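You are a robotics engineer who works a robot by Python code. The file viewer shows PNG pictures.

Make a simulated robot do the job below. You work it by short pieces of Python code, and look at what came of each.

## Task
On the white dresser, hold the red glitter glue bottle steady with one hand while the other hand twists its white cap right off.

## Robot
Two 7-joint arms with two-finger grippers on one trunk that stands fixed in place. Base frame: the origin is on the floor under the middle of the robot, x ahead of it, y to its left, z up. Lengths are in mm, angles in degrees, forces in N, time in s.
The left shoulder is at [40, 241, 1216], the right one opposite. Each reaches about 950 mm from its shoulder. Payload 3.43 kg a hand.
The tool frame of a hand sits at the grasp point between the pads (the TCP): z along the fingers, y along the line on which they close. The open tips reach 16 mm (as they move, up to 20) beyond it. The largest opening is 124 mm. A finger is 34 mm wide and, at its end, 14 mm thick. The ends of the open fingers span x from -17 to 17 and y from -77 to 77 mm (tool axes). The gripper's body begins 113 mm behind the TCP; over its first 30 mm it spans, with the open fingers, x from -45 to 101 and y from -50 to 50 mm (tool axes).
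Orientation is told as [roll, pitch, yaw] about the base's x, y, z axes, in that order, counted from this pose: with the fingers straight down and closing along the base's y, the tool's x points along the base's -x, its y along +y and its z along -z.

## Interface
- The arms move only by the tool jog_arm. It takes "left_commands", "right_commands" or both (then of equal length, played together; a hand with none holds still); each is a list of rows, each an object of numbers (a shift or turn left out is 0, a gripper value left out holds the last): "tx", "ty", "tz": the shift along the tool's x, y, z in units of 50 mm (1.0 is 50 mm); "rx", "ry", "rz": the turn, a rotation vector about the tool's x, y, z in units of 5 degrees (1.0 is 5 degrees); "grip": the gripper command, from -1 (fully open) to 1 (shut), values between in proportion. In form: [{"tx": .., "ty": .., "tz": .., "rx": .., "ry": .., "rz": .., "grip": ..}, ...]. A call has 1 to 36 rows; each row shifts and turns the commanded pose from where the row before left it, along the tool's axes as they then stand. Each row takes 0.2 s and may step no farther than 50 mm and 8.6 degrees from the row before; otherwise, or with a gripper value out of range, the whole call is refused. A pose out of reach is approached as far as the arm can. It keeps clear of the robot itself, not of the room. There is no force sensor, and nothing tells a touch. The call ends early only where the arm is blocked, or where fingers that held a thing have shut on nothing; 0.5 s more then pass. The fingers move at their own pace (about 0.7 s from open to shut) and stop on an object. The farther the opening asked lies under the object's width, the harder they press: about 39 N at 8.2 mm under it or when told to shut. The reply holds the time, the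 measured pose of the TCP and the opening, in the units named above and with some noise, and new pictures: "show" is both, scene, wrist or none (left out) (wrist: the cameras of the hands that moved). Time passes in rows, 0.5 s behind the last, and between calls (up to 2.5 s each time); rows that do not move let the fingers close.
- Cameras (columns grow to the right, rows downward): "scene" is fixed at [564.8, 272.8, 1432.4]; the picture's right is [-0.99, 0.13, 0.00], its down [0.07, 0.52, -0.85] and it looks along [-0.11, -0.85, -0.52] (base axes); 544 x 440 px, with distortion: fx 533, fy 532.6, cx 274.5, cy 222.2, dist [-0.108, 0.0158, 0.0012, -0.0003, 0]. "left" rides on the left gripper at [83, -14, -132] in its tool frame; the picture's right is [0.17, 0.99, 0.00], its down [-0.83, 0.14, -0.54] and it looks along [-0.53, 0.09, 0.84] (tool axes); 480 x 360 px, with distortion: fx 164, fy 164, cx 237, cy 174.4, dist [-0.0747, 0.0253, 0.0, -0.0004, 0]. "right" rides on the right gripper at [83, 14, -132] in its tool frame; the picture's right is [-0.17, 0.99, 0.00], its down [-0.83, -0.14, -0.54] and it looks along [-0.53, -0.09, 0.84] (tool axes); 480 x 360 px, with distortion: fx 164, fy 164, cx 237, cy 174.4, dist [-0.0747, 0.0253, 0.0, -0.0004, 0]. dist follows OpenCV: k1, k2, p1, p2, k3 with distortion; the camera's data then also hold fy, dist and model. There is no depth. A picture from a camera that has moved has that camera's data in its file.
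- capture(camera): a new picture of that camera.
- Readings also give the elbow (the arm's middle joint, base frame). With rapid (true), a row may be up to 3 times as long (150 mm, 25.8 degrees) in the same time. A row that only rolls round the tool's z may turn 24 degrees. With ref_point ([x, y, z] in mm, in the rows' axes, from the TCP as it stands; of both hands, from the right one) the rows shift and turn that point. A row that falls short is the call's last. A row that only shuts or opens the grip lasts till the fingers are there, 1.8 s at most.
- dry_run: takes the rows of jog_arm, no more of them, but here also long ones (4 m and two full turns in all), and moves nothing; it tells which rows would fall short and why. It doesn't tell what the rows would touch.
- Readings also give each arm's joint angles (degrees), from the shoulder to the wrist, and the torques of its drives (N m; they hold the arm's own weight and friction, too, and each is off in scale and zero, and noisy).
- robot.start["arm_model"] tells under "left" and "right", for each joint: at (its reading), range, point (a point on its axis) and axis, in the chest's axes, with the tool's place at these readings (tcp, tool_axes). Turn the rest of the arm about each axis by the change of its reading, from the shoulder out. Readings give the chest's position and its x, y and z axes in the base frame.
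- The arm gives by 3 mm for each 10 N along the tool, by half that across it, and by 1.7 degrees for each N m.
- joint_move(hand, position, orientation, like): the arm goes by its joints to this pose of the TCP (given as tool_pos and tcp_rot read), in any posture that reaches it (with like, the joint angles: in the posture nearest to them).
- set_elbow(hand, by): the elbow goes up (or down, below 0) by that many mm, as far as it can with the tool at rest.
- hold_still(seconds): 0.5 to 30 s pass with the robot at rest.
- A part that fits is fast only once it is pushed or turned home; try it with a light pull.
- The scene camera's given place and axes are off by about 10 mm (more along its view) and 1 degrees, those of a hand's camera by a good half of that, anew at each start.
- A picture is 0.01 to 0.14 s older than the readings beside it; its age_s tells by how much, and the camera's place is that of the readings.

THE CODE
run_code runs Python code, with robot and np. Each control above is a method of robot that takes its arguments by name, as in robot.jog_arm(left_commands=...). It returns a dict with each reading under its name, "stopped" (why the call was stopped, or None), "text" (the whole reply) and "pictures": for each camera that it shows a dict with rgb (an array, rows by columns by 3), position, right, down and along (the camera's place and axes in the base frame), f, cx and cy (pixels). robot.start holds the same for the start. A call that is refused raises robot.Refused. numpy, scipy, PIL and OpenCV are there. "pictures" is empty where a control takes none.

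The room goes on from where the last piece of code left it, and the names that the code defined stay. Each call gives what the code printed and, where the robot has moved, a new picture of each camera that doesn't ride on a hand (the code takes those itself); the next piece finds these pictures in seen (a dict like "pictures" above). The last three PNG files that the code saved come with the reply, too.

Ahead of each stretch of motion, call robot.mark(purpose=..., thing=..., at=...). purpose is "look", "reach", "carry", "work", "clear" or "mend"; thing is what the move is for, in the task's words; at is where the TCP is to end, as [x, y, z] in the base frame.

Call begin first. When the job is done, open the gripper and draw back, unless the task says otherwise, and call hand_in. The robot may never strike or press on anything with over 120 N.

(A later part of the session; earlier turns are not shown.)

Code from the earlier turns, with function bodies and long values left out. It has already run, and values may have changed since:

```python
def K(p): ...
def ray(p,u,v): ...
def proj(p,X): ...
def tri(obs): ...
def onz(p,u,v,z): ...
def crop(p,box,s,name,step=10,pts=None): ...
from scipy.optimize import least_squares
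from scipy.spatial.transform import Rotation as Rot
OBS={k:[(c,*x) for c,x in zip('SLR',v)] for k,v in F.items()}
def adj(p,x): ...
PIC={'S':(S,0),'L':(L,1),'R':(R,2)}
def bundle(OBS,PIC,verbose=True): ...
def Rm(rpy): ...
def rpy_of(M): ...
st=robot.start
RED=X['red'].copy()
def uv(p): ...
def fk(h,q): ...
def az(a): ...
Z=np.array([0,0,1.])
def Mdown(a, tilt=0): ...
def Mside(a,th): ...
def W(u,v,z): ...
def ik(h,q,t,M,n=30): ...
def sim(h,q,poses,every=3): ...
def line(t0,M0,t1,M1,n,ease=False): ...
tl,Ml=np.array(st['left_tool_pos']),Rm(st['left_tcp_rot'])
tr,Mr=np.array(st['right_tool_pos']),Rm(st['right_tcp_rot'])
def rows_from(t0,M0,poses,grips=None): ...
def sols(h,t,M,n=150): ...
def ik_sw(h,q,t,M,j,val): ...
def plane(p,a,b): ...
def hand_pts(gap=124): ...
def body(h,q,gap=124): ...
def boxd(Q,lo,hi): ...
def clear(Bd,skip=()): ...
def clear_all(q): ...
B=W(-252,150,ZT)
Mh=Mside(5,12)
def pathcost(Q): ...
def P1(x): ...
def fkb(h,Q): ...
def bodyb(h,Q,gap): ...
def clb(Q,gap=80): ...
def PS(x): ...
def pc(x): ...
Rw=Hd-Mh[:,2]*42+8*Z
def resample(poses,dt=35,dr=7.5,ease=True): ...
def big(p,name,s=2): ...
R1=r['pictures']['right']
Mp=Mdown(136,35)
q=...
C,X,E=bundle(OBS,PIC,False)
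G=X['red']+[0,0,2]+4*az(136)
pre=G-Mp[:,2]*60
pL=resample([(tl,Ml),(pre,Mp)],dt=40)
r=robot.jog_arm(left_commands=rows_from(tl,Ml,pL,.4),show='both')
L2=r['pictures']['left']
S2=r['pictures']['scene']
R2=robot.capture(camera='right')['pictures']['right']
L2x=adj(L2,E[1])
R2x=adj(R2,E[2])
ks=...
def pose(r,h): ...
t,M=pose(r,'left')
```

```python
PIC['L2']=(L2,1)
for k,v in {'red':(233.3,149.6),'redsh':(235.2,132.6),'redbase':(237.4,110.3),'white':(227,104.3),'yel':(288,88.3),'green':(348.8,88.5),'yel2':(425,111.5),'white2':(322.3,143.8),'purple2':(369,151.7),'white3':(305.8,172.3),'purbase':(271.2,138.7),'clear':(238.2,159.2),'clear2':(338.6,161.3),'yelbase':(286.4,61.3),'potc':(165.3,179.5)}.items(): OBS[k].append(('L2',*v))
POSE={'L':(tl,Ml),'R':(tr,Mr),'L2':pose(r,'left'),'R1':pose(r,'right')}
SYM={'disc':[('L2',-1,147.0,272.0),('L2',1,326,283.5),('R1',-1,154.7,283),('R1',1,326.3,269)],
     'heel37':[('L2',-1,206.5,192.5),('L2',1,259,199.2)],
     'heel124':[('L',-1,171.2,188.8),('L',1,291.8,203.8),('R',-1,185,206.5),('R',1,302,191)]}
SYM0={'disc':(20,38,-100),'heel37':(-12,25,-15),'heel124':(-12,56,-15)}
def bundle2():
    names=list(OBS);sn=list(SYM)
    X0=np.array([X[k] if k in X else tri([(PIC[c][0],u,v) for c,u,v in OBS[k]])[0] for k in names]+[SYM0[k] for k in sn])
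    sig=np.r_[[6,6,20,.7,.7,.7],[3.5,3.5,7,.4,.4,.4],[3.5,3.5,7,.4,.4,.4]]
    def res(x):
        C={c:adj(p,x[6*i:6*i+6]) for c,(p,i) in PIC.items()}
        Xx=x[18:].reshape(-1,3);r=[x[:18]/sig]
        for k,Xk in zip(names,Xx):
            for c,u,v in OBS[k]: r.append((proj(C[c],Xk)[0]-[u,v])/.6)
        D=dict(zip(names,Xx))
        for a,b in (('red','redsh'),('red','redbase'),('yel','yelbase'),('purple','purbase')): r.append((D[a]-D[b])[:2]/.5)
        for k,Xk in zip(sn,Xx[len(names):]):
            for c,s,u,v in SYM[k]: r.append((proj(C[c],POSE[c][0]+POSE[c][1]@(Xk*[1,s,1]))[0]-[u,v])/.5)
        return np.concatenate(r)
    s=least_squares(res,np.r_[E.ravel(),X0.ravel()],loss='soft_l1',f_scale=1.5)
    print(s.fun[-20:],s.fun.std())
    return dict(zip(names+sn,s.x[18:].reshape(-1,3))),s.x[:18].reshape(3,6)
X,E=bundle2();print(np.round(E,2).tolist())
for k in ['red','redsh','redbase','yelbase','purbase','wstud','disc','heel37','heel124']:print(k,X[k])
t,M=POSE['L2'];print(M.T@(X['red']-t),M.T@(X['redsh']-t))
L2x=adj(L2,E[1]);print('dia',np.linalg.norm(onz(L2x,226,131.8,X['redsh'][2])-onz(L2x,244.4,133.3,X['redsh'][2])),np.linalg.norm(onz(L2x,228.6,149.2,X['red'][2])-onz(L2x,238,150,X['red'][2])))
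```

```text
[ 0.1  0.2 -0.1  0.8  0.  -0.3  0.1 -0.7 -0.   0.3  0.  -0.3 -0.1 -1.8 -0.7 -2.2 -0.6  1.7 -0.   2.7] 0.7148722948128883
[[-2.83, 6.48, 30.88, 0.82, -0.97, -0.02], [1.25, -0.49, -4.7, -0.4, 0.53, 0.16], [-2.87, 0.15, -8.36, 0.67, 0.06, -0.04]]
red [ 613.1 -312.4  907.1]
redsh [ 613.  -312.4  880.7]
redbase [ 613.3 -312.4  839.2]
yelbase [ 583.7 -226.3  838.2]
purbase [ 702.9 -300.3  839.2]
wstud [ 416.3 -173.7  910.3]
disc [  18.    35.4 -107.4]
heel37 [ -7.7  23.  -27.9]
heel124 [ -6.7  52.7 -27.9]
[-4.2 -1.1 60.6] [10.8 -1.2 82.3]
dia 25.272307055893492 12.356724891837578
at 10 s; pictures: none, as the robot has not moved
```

```python
CMD={'left':(pre.copy(),Mp.copy()),'right':(Rw.copy(),Mh.copy())}
def go(left=None,right=None,gl=None,gr=None,show='both'):
    kw={}
    if left is not None: kw['left_commands']=rows_from(*CMD['left'],left,gl)
    if right is not None: kw['right_commands']=rows_from(*CMD['right'],right,gr)
    r=robot.jog_arm(show=show,**kw)
    if left is not None: CMD['left']=left[-1]
    if right is not None: CMD['right']=right[-1]
    print('stopped',r['stopped'],'t',r['clock'])
    for h in ('left','right'):
        t,M=pose(r,h);print(h,t,r[h+'_tcp_rot'],'gap',r[h+'_finger_gap'],'err',t-CMD[h][0],np.degrees(Rot.from_matrix(M@CMD[h][1].T).as_rotvec()),'q',r[h+'_joint angles'],'tq',r[h+'_joint torques'])
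    return r
def cap(c): return robot.capture(camera=c)['pictures'][c]
G=t+M@np.array([-0.7,-1.1,59.3])
r=go(left=[(pre+(G-pre)*s,Mp) for s in (.25,.6,.87,1)])
L3=cap('left');R3=cap('right');S3=cap('scene')
crop(L3,(180,100,300,220),8,'a.png');crop(R3,(360,10,480,130),8,'b.png');crop(S3,(150,290,270,400),8,'c.png')
```

```text
stopped None t 11.1
left [ 609.4 -308.6  905. ] [-0.1, -34.4, -44.2] gap 36.9 err [-1.2  1.3 -1.2] [ 0.4  0.5 -0.3] q [82.1, -20.6, -99.5, 48.3, -125.2, 58.2, -161.9] tq [22.38, -3.12, 6.3, -1.85, -0.17, -0.36, -0.09]
right [437.2 -58.7 875.2] [-1.0, 77.9, -175.9] gap 71.3 err [1.4 0.5 0.6] [0.2 0.1 0.1] q [11.1, 30.7, -71.8, 127.5, 99.6, 89.4, 49.2] tq [7.5, 3.46, 2.92, 8.24, -0.86, -0.74, 0.21]
at 11 s; pictures: scene, a.png, b.png, c.png
```

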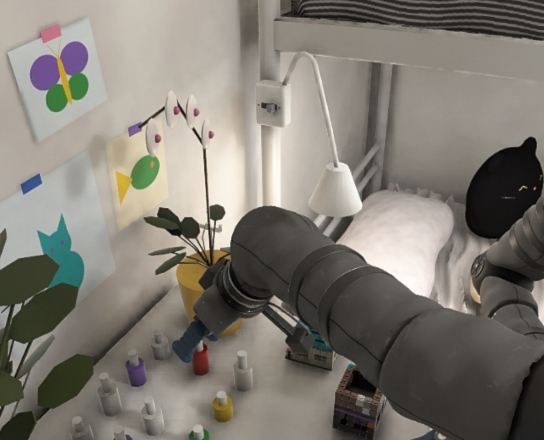

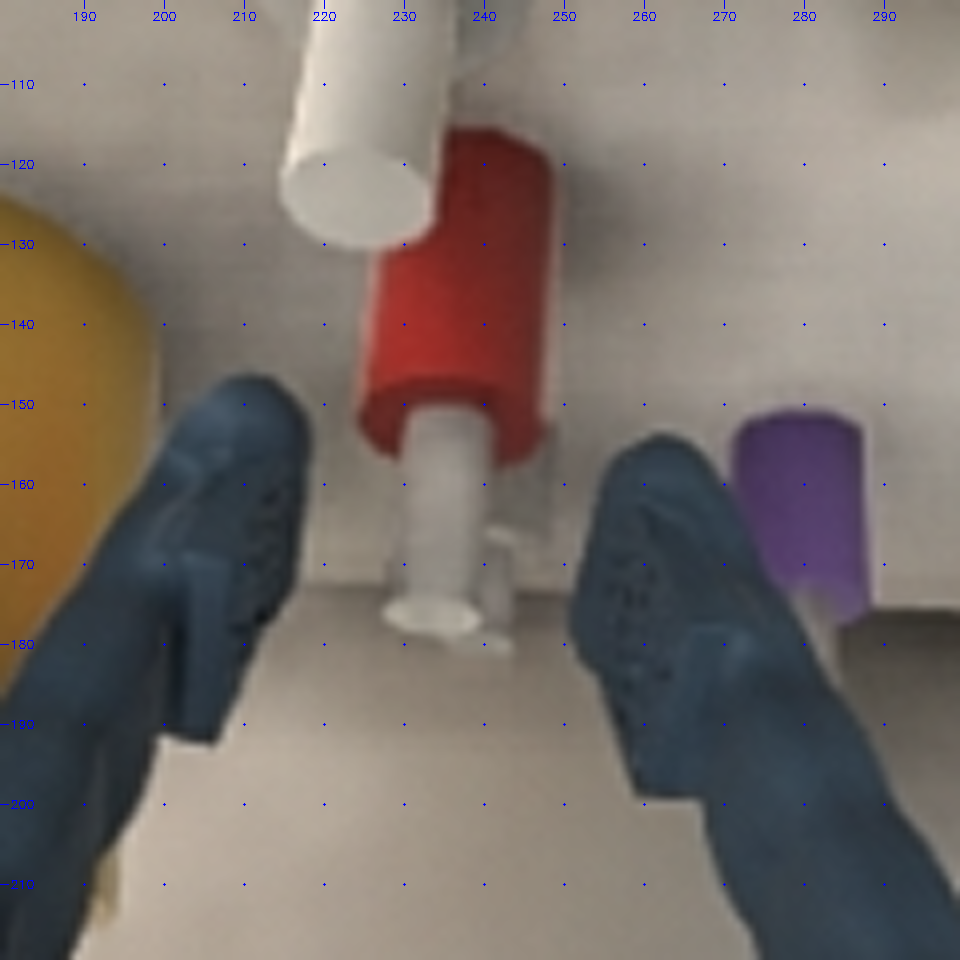

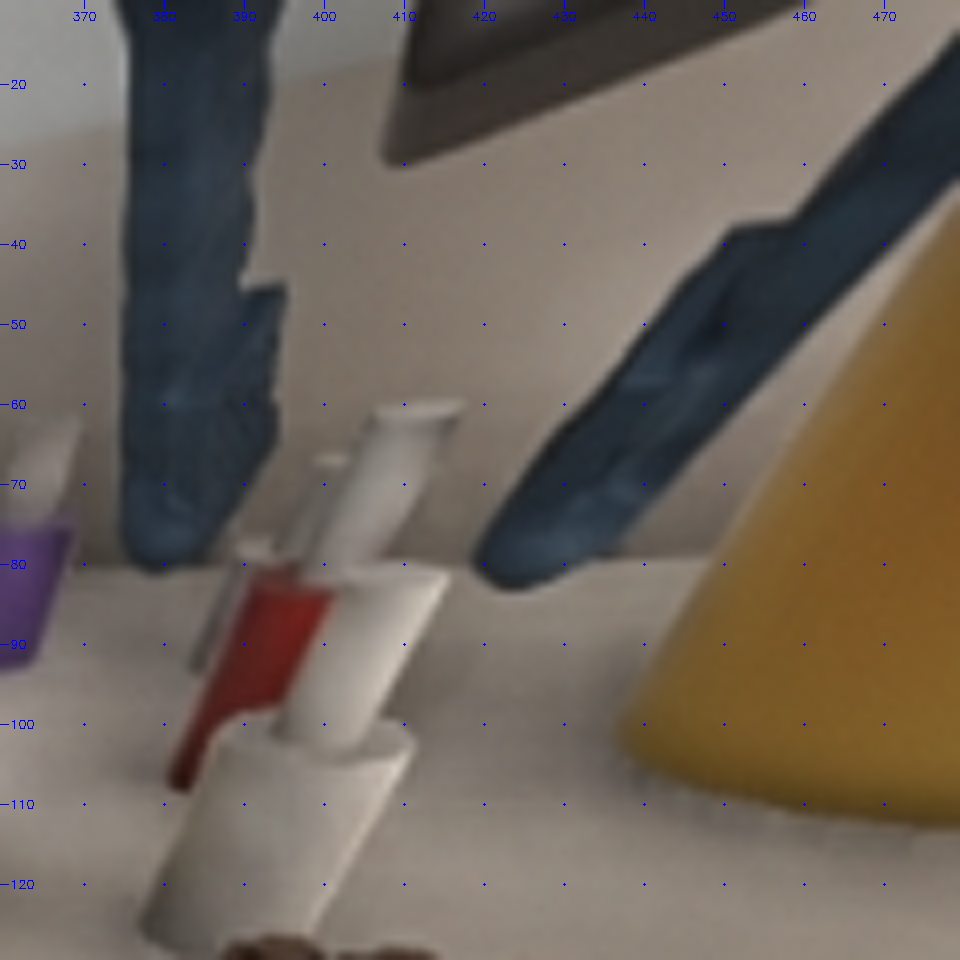

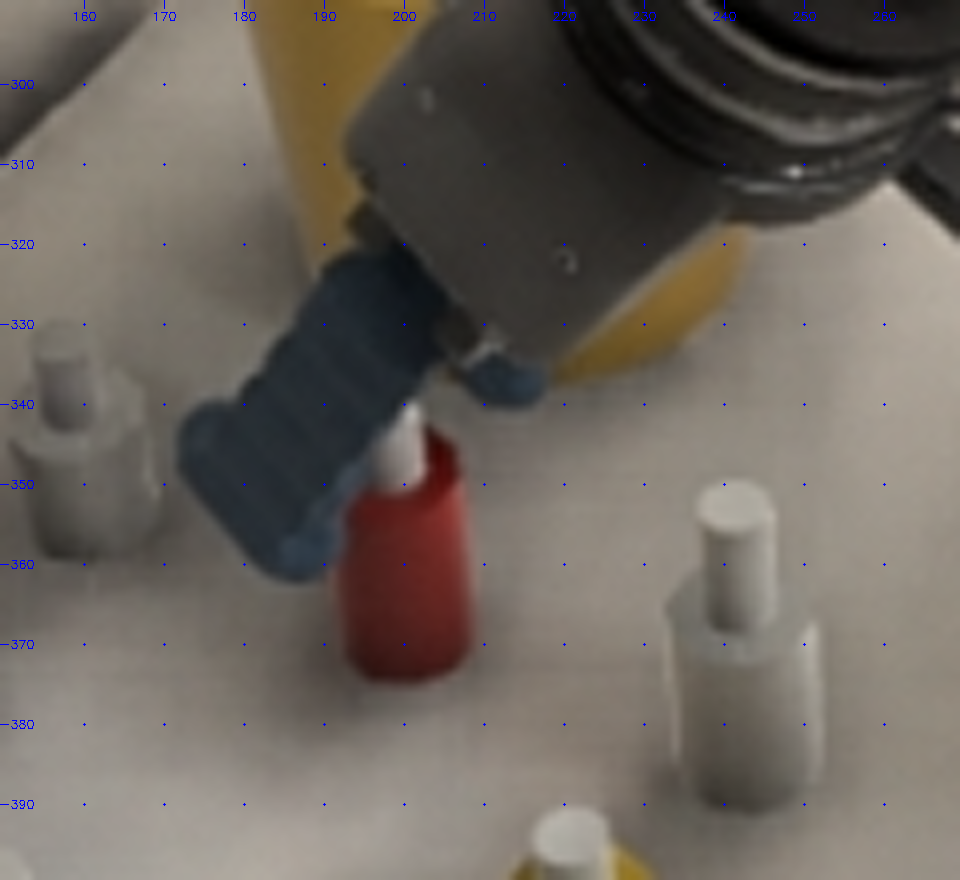

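```python
POSE['L3']=pose(r,'left')
G=G+[0,0,1.0]
r=go(left=[(G,Mp)]*4,gl=[.6,.75,.9,1])
L4=cap('left');R4=cap('right');POSE['L4']=pose(r,'left')
crop(L4,(180,100,300,220),8,'a.png');crop(R4,(360,10,480,130),8,'b.png')
```

```text
stopped None t 12.4
left [ 609.9 -309.6  904.1] [0.4, -35.0, -44.5] gap 11.7 err [-0.7  0.3 -3.1] [ 0.2 -0.2 -0.3] q [82.2, -20.4, -99.8, 49.0, -125.9, 57.9, -160.9] tq [22.71, -2.8, 6.62, -1.73, -0.13, -0.32, -0.11]
right [437.3 -58.7 875.3] [-1.0, 77.9, -175.8] gap 71.3 err [1.5 0.5 0.7] [0.2 0.1 0.2] q [11.1, 30.7, -71.8, 127.5, 99.7, 89.4, 49.2] tq [6.88, 3.03, 3.18, 8.05, -0.9, -0.65, 0.16]
at 12 s; pictures: scene, a.png, b.png
```

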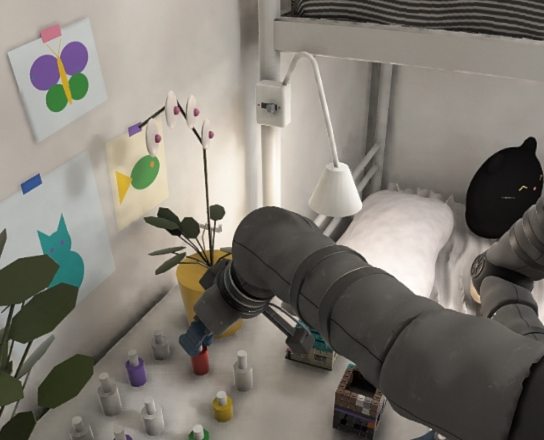

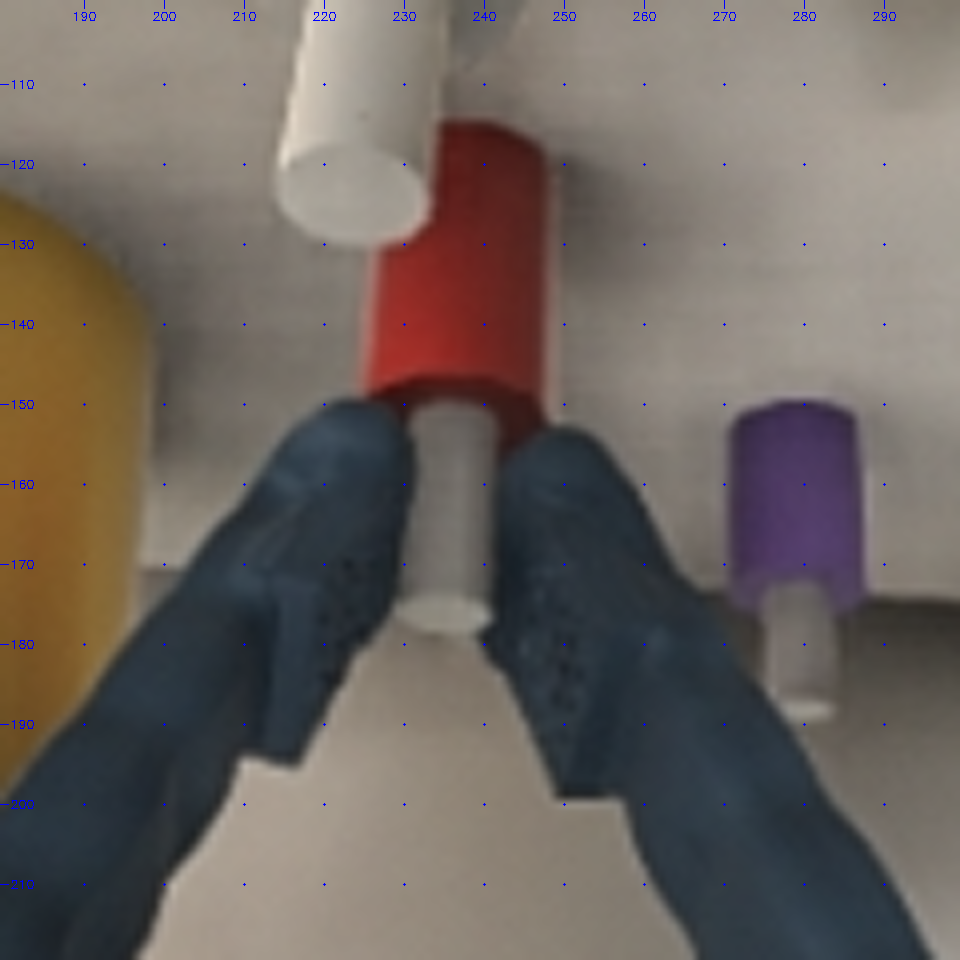

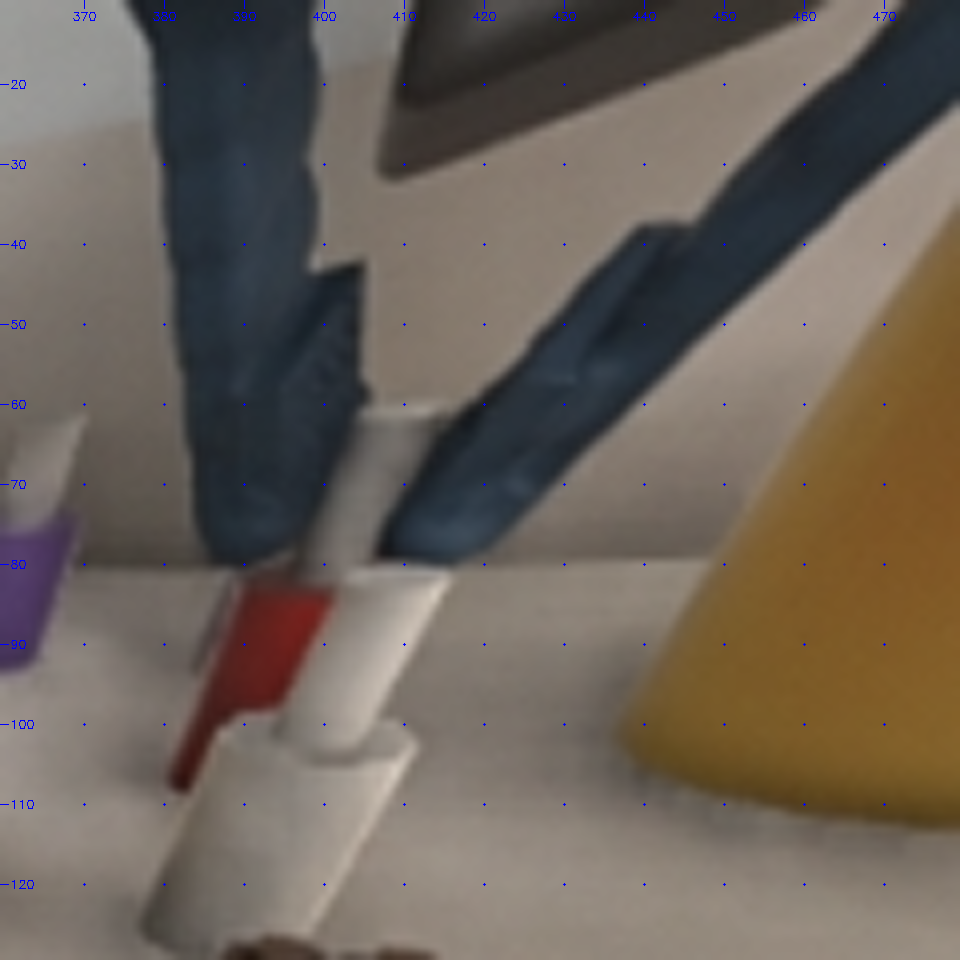

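```python
ZT=838.5;B[2]=ZT
G0=POSE['L4'][0].copy()
Mb=Mdown(120,35);Gb=B+4*az(120);Gb[2]=G0[2]
def curve(pts,M0,M1,n=60,r0=.15,r1=.85):
    from scipy.interpolate import make_interp_spline,BSpline
    pts=np.array(pts);k=min(3,len(pts)-1);m=len(pts)
    sp=BSpline(np.r_[[0]*k,np.linspace(0,1,m-k+1),[1]*k],pts,k)
    rv=Rot.from_matrix(M1@M0.T).as_rotvec();out=[]
    for s in np.linspace(0,1,n):
        w=np.clip((s-r0)/(r1-r0),0,1)
        out.append((sp(s),Rot.from_rotvec(rv*w).as_matrix()@M0))
    return out
dirc=(Gb-G0)/np.linalg.norm(Gb-G0)
cv=curve([G,G+45*Z,G+88*Z+12*dirc,G+90*Z+120*dirc,Gb+75*Z-20*dirc,Gb+12*Z],Mp,Mb,r0=.3)
pc_=resample(cv,dt=28)
for t_,M_ in pc_:print(uv(t_)-[0,0,G0[2]-ZT])
d_=robot.dry_run(left_commands=rows_from(G,Mp,pc_))['text'];print(d_)
assert d_.startswith('every')
robot.mark(purpose='carry',thing='red glitter glue bottle',at=[float(x) for x in Gb])
r=go(left=pc_)
L5=cap('left');R5=cap('right');POSE['L5']=pose(r,'left');POSE['R5']=pose(r,'right')
big(L5,'a.png');big(R5,'b.png');crop(L5,(180,100,300,220),8,'c.png')
```

```text
[ -7.7   2.1 855.4]
[-10.1   3.6 883. ]
[-19.2   9.1 908.4]
[-38.8  21.  923.2]
[-62.1  35.1 928.2]
[-85.9  49.5 929.1]
[-109.6   63.8  928.1]
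[-133.3   78.2  926.1]
[-156.9   92.4  923.2]
[-180.3  106.5  918.3]
[-203.1  120.2  910.4]
[-224.3  133.   897.9]
[-242.   143.7  879.6]
[-252.1  149.8  860.8]
[-255.5  151.9  850.5]
every row is in reach
stopped None t 16.1
left [477.1 -52.7 917.7] [-0.1, -34.7, -59.9] gap 11.7 err [-1.6 -0.8  1.6] [0.2 0.2 0. ] q [88.1, 29.0, -104.7, 117.4, -135.8, 56.1, -154.6] tq [20.59, -0.3, 8.83, -0.57, -0.1, -0.4, -0.17]
right [437.3 -58.7 875.3] [-1.0, 77.9, -175.8] gap 71.3 err [1.5 0.5 0.7] [0.2 0.1 0.2] q [11.1, 30.7, -71.8, 127.5, 99.7, 89.4, 49.2] tq [6.67, 2.58, 3.01, 7.97, -0.93, -0.66, 0.17]
at 16 s; pictures: scene, a.png, b.png, c.png
```

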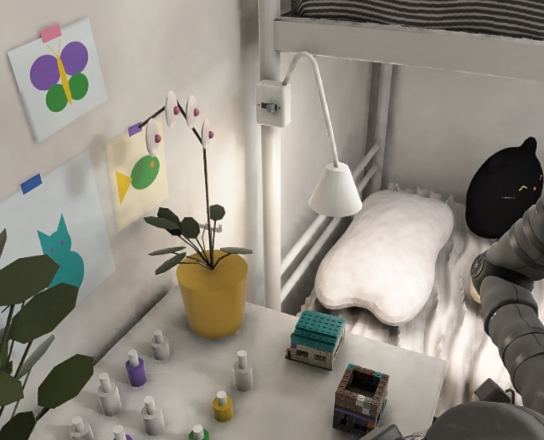

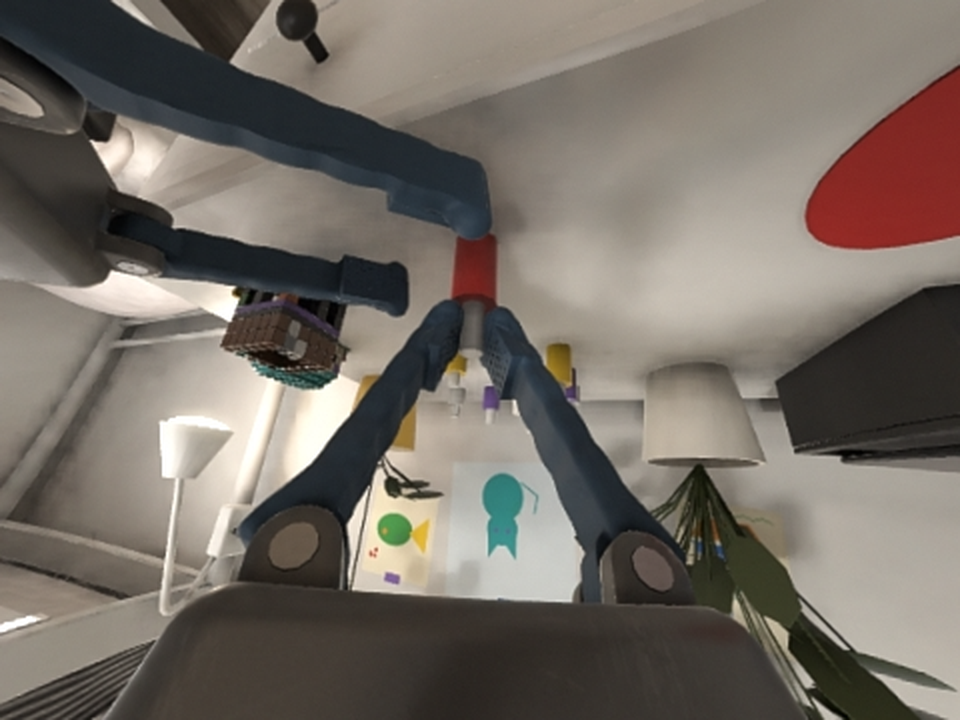

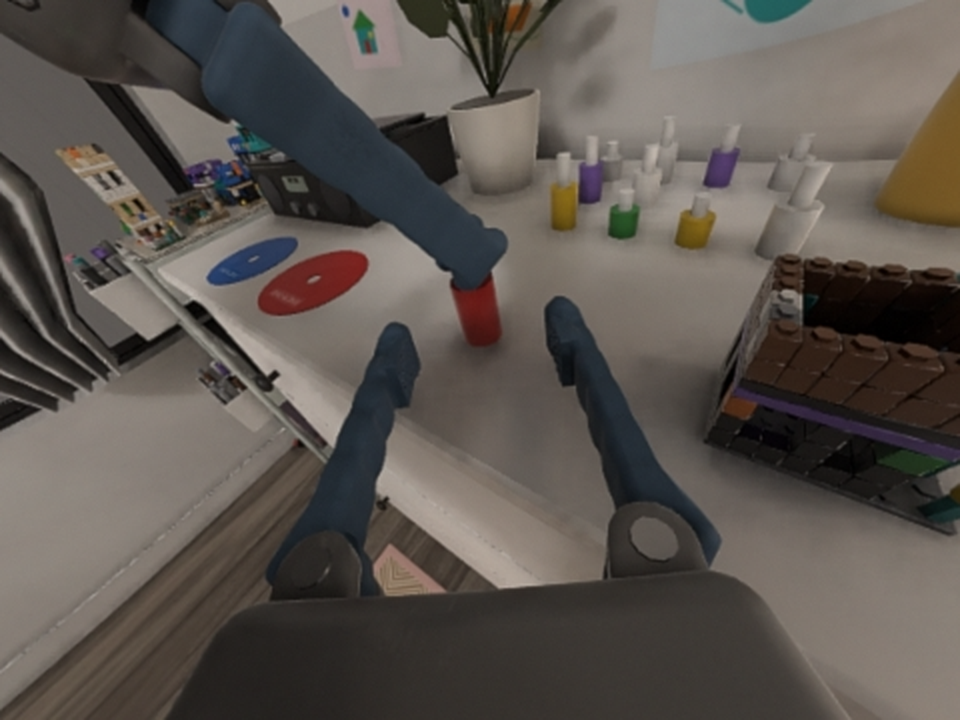

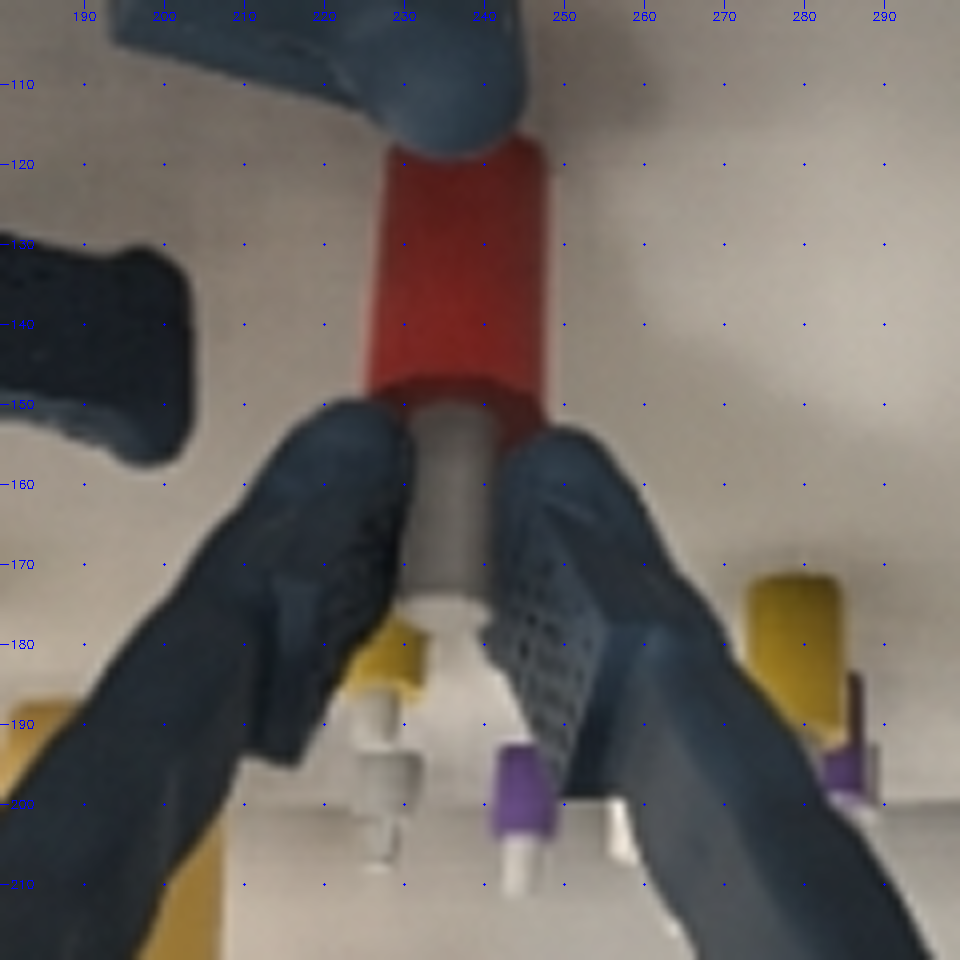

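```python
r=go(left=[(Gb+h*Z,Mb) for h in (6,1.5,-0.8)])
L6=cap('left');R6=cap('right');POSE['L6']=pose(r,'left');POSE['R6']=pose(r,'right')
t4,M4=POSE['L4'];inh={k:M4.T@(X[k]-t4) for k in ('red','redsh','redbase')};print(inh)
t,M=POSE['L6'];now={k:t+M@v for k,v in inh.items()};print(now)
def circ(c,rad,n=24): return np.array([c+rad*az(a) for a in np.arange(n)*360/n])
R6x=adj(R6,E[2])
crop(R6,(180,100,300,220),8,'a.png',pts=proj(R6x,np.r_[circ(now['redsh'],12.6),circ(now['redbase'],12.6)]));crop(L6,(180,100,300,220),8,'b.png')
```

```text
stopped None t 17.0
left [478.8 -51.7 905.2] [-0.1, -34.8, -59.9] gap 11.7 err [0.1 0.2 1.9] [0.1 0.2 0. ] q [87.0, 28.7, -105.2, 116.6, -137.0, 55.4, -154.3] tq [18.43, -0.81, 7.48, -1.24, -0.06, -0.06, -0.13]
right [437.2 -58.6 875.4] [-1.0, 77.9, -175.8] gap 71.3 err [1.4 0.6 0.8] [0.2 0.1 0.2] q [11.1, 30.7, -71.8, 127.5, 99.7, 89.4, 49.2] tq [7.03, 3.01, 2.93, 7.91, -0.91, -0.69, 0.16]
{'red': array([-5.2,  0.3,  0. ]), 'redsh': array([10. ,  0. , 21.6]), 'redbase': array([33.6,  0. , 55.7])}
{'red': array([481.2, -55.3, 908.2]), 'redsh': array([480.9, -55.3, 881.8]), 'redbase': array([480.8, -55.3, 840.3])}
at 17 s; pictures: scene, a.png, b.png
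```

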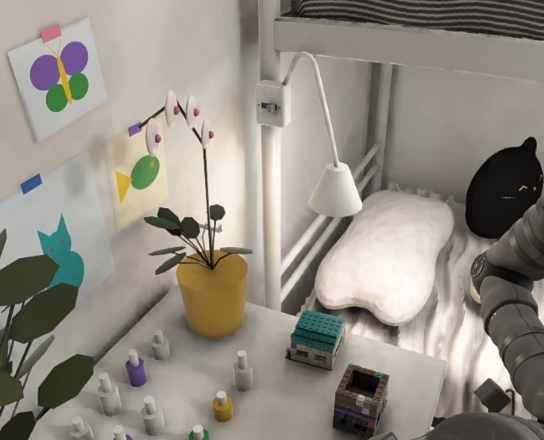

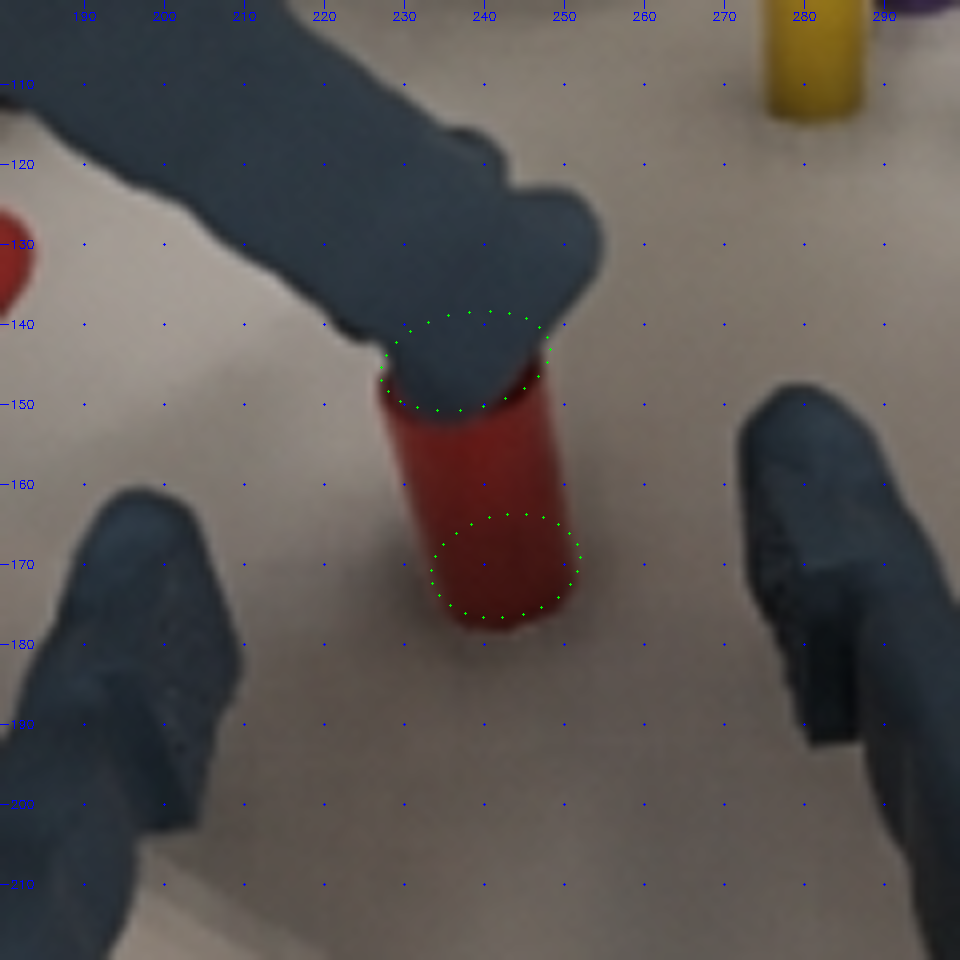

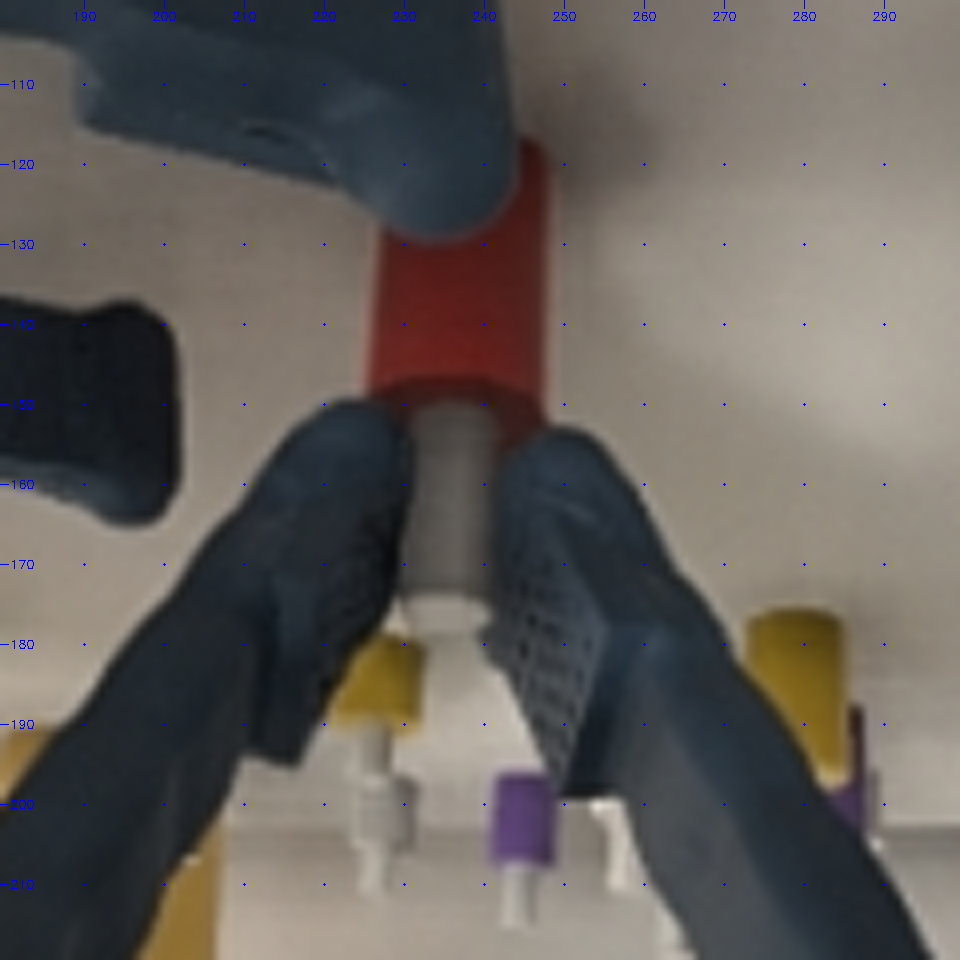

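```python
Bc=np.array([480.8,-55.3,839.5])
Hd=Bc-7*az(5);Hd[2]=863
robot.mark(purpose='reach',thing='red glitter glue bottle',at=[float(x) for x in Hd])
r=go(right=[(Rw+(Hd-Rw)*s,Mh) for s in (.25,.6,.87,1)],gr=[0,.2,.35,.42])
L7=cap('left');R7=cap('right');POSE['L7']=pose(r,'left');POSE['R7']=pose(r,'right')
t,M=POSE['R7'];print(M.T@(Bc+22*Z-t))
crop(R7,(180,110,300,230),8,'a.png',pts=proj(adj(R7,E[2]),np.r_[circ(now['redsh'],12.6),circ(now['redbase'],12.6)]));crop(L7,(160,60,300,200),7,'b.png')
```

```text
stopped None t 18.1
left [478.8 -51.3 905.2] [-0.1, -34.9, -60.1] gap 11.7 err [0.1 0.6 1.9] [ 0.   0.1 -0.2] q [87.0, 28.9, -105.2, 116.7, -137.2, 55.3, -154.3] tq [18.48, -0.15, 6.59, -1.28, 0.1, 0.31, -0.15]
right [472.3 -55.5 864. ] [-1.2, 78.0, -176.0] gap 36.0 err [-1.5  0.4  1. ] [0.2 0.  0.2] q [15.9, 29.8, -71.5, 122.1, 104.3, 86.7, 53.1] tq [9.18, 2.85, 3.99, 7.51, -0.87, -0.7, 0.21]
[-0.7  0.6  8.8]
at 18 s; pictures: scene, a.png, b.png
```

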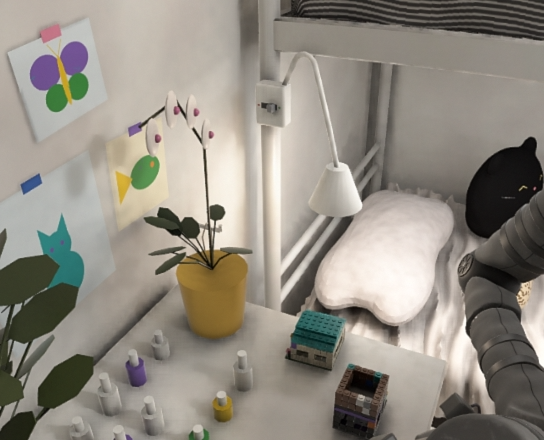

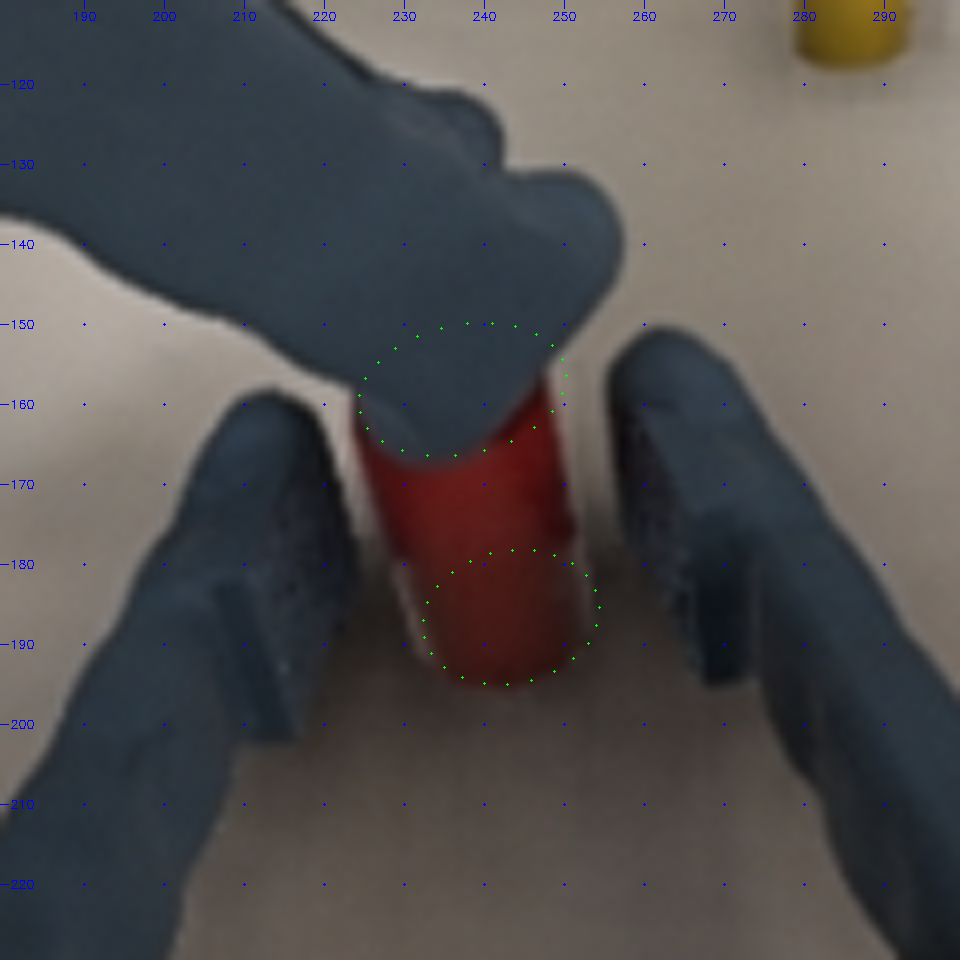

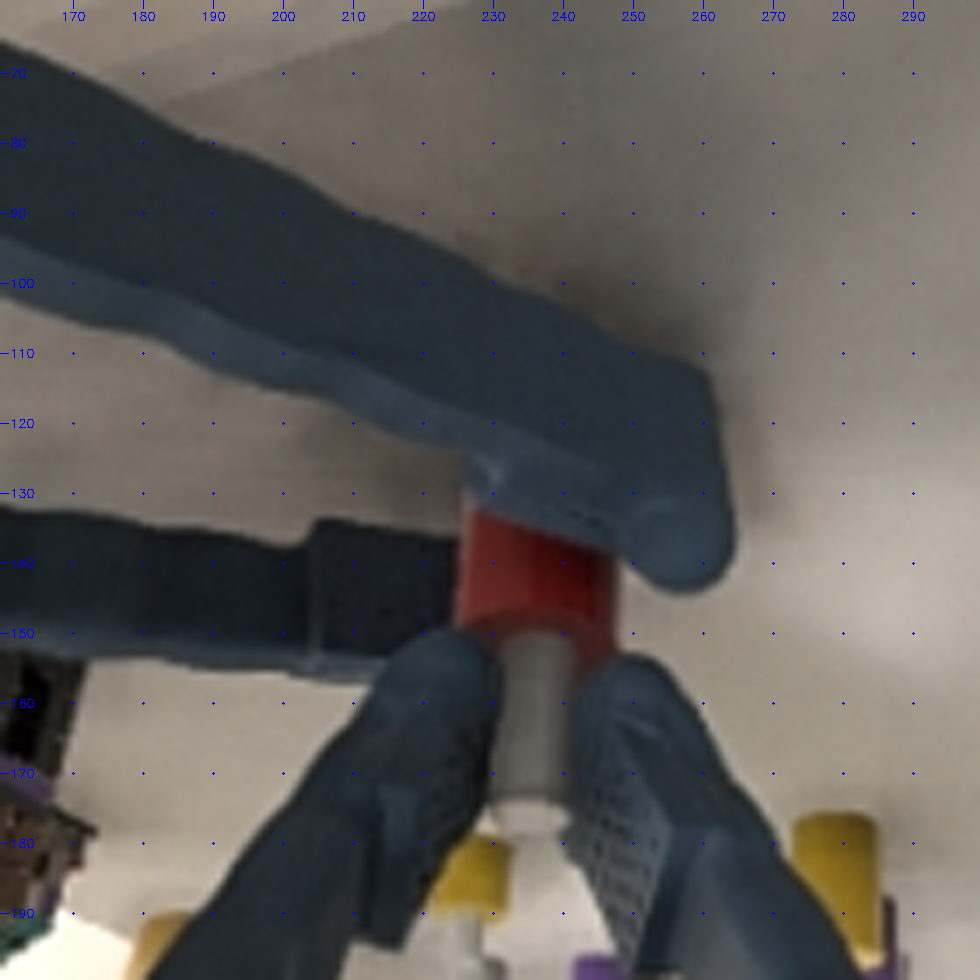

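```python
Hd=Hd+1.5*az(5)-0.5*Z
r=go(right=[(Hd,Mh)]*4,gr=[.52,.62,.75,1])
assert 20<r['right_finger_gap']<28
T0=Bc.copy();T0[2]=905
def upright(a1,n=6):
    g0=CMD['left'][0];out=[(g0+1.5*Z,Mb)]*3
    for s in np.array([.1,.3,.5,.7,.88,1]):
        out.append((g0+1.5*Z+(T0-g0-1.5*Z)*s+2*np.sin(np.pi*s)*Z,Mdown(120+(a1-120)*s,35*(1-s))))
    return out
for a1 in (130,135,140,145):
    print(a1,ik('left',r['left_joint angles'],T0,Mdown(a1)),robot.dry_run(left_commands=rows_from(*CMD['left'],upright(a1),.62))['text'])
crop(cap('right'),(180,110,300,230),8,'a.png')
```

```text
stopped None t 19.4
left [478.9 -51.2 905.2] [-0.1, -34.9, -60.1] gap 11.7 err [0.2 0.7 1.9] [ 0.   0.1 -0.2] q [87.0, 28.9, -105.2, 116.7, -137.2, 55.3, -154.2] tq [18.71, 0.0, 6.74, -0.75, 0.11, 0.3, -0.17]
right [473.2 -55.6 863.3] [0.4, 78.0, -174.4] gap 24.0 err [-2.1  0.2  0.8] [-0.1 -0.   0.2] q [16.0, 29.7, -71.5, 121.8, 104.4, 86.7, 52.8] tq [8.47, 2.57, 3.83, 8.06, -1.05, -0.57, 0.13]
130 [ 100.2    5.4 -112.9   90.9 -102.5   80.7 -171.6] every row is in reach
135 [  98.7    6.  -111.1   90.9 -104.9   82.8 -167.1] every row is in reach
140 [  97.3    6.5 -109.3   90.9 -107.3   84.9 -162.6] every row is in reach
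145 [  95.8    7.  -107.5   90.9 -109.6   87.  -158.2] every row is in reach
at 19 s; pictures: scene, a.png
```

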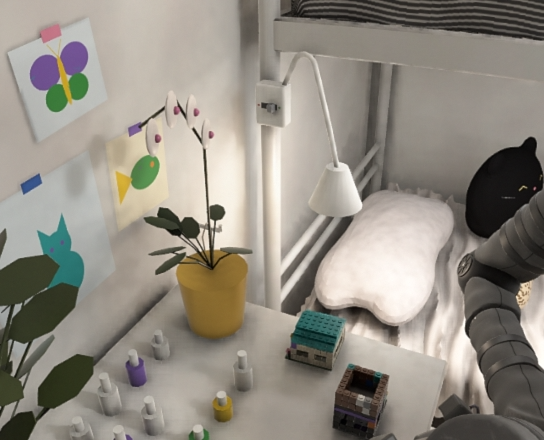

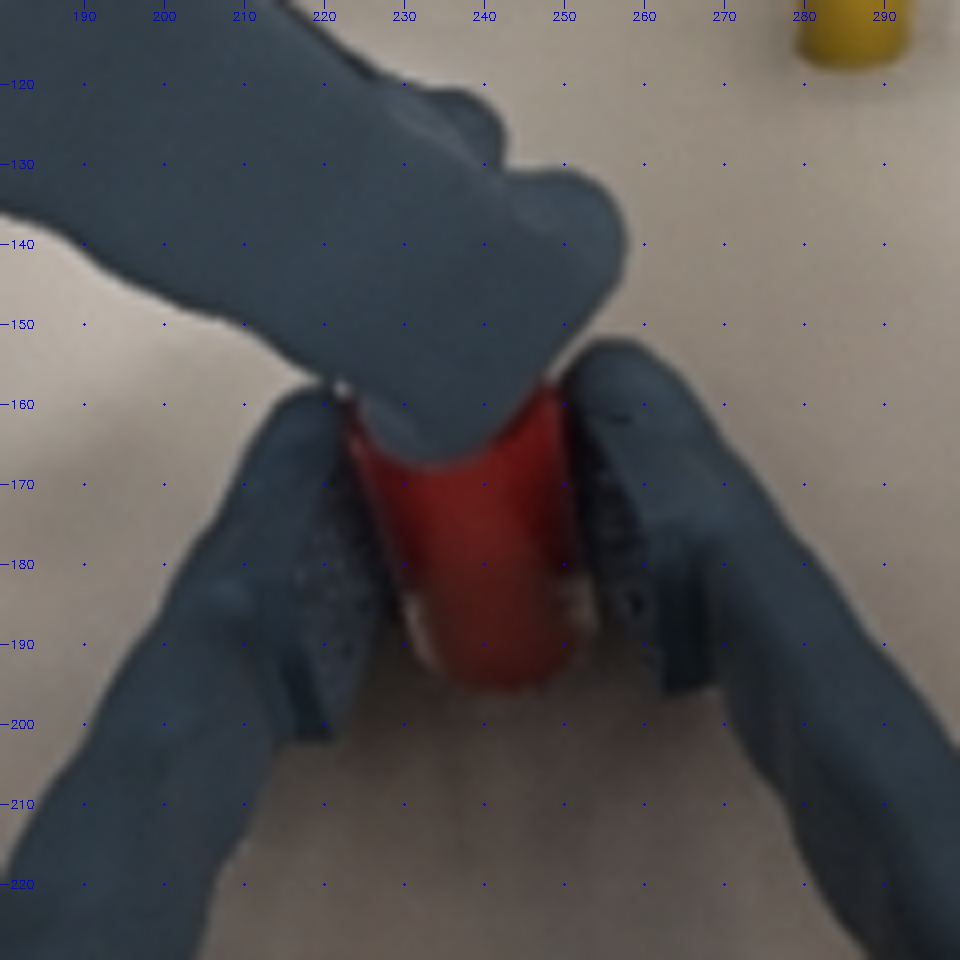

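```python
robot.mark(purpose='reach',thing='white cap',at=[float(x) for x in T0])
r=go(left=upright(134),gl=.6)
L8=cap('left');R8=cap('right');POSE['L8']=pose(r,'left');POSE['R8']=pose(r,'right')
print([l for l in r['text'].split('\n') if 'allow' in l])
mod=np.r_[circ(Bc+41.5*Z,12.6),circ(Bc,12.6),circ(Bc+68*Z,6.2)]
crop(R8,(180,90,300,210),8,'a.png',pts=proj(adj(R8,E[2]),mod));crop(L8,(180,110,300,230),8,'b.png',pts=proj(adj(L8,E[1]),mod));big(R8,'c.png')
```

```text
stopped None t 21.7
left [479.1 -53.2 904.9] [-0.1, 0.0, -46.3] gap 25.2 err [-1.7  2.1 -0.1] [-0.1  0.1 -0.3] q [97.0, 6.9, -109.1, 91.3, -107.6, 85.1, -168.8] tq [23.1, -0.17, 8.27, -3.12, 0.25, 0.29, -0.15]
right [473.  -55.6 863.4] [0.6, 78.0, -174.2] gap 24.0 err [-2.3  0.2  0.9] [-0.1 -0.   0.2] q [16.0, 29.8, -71.5, 121.9, 104.4, 86.7, 52.7] tq [9.13, 3.17, 3.48, 7.72, -0.8, -0.66, 0.19]
["left joints allow a turn about the tool's z of: [0.0, -360.0]"]
at 22 s; pictures: scene, a.png, b.png, c.png
```

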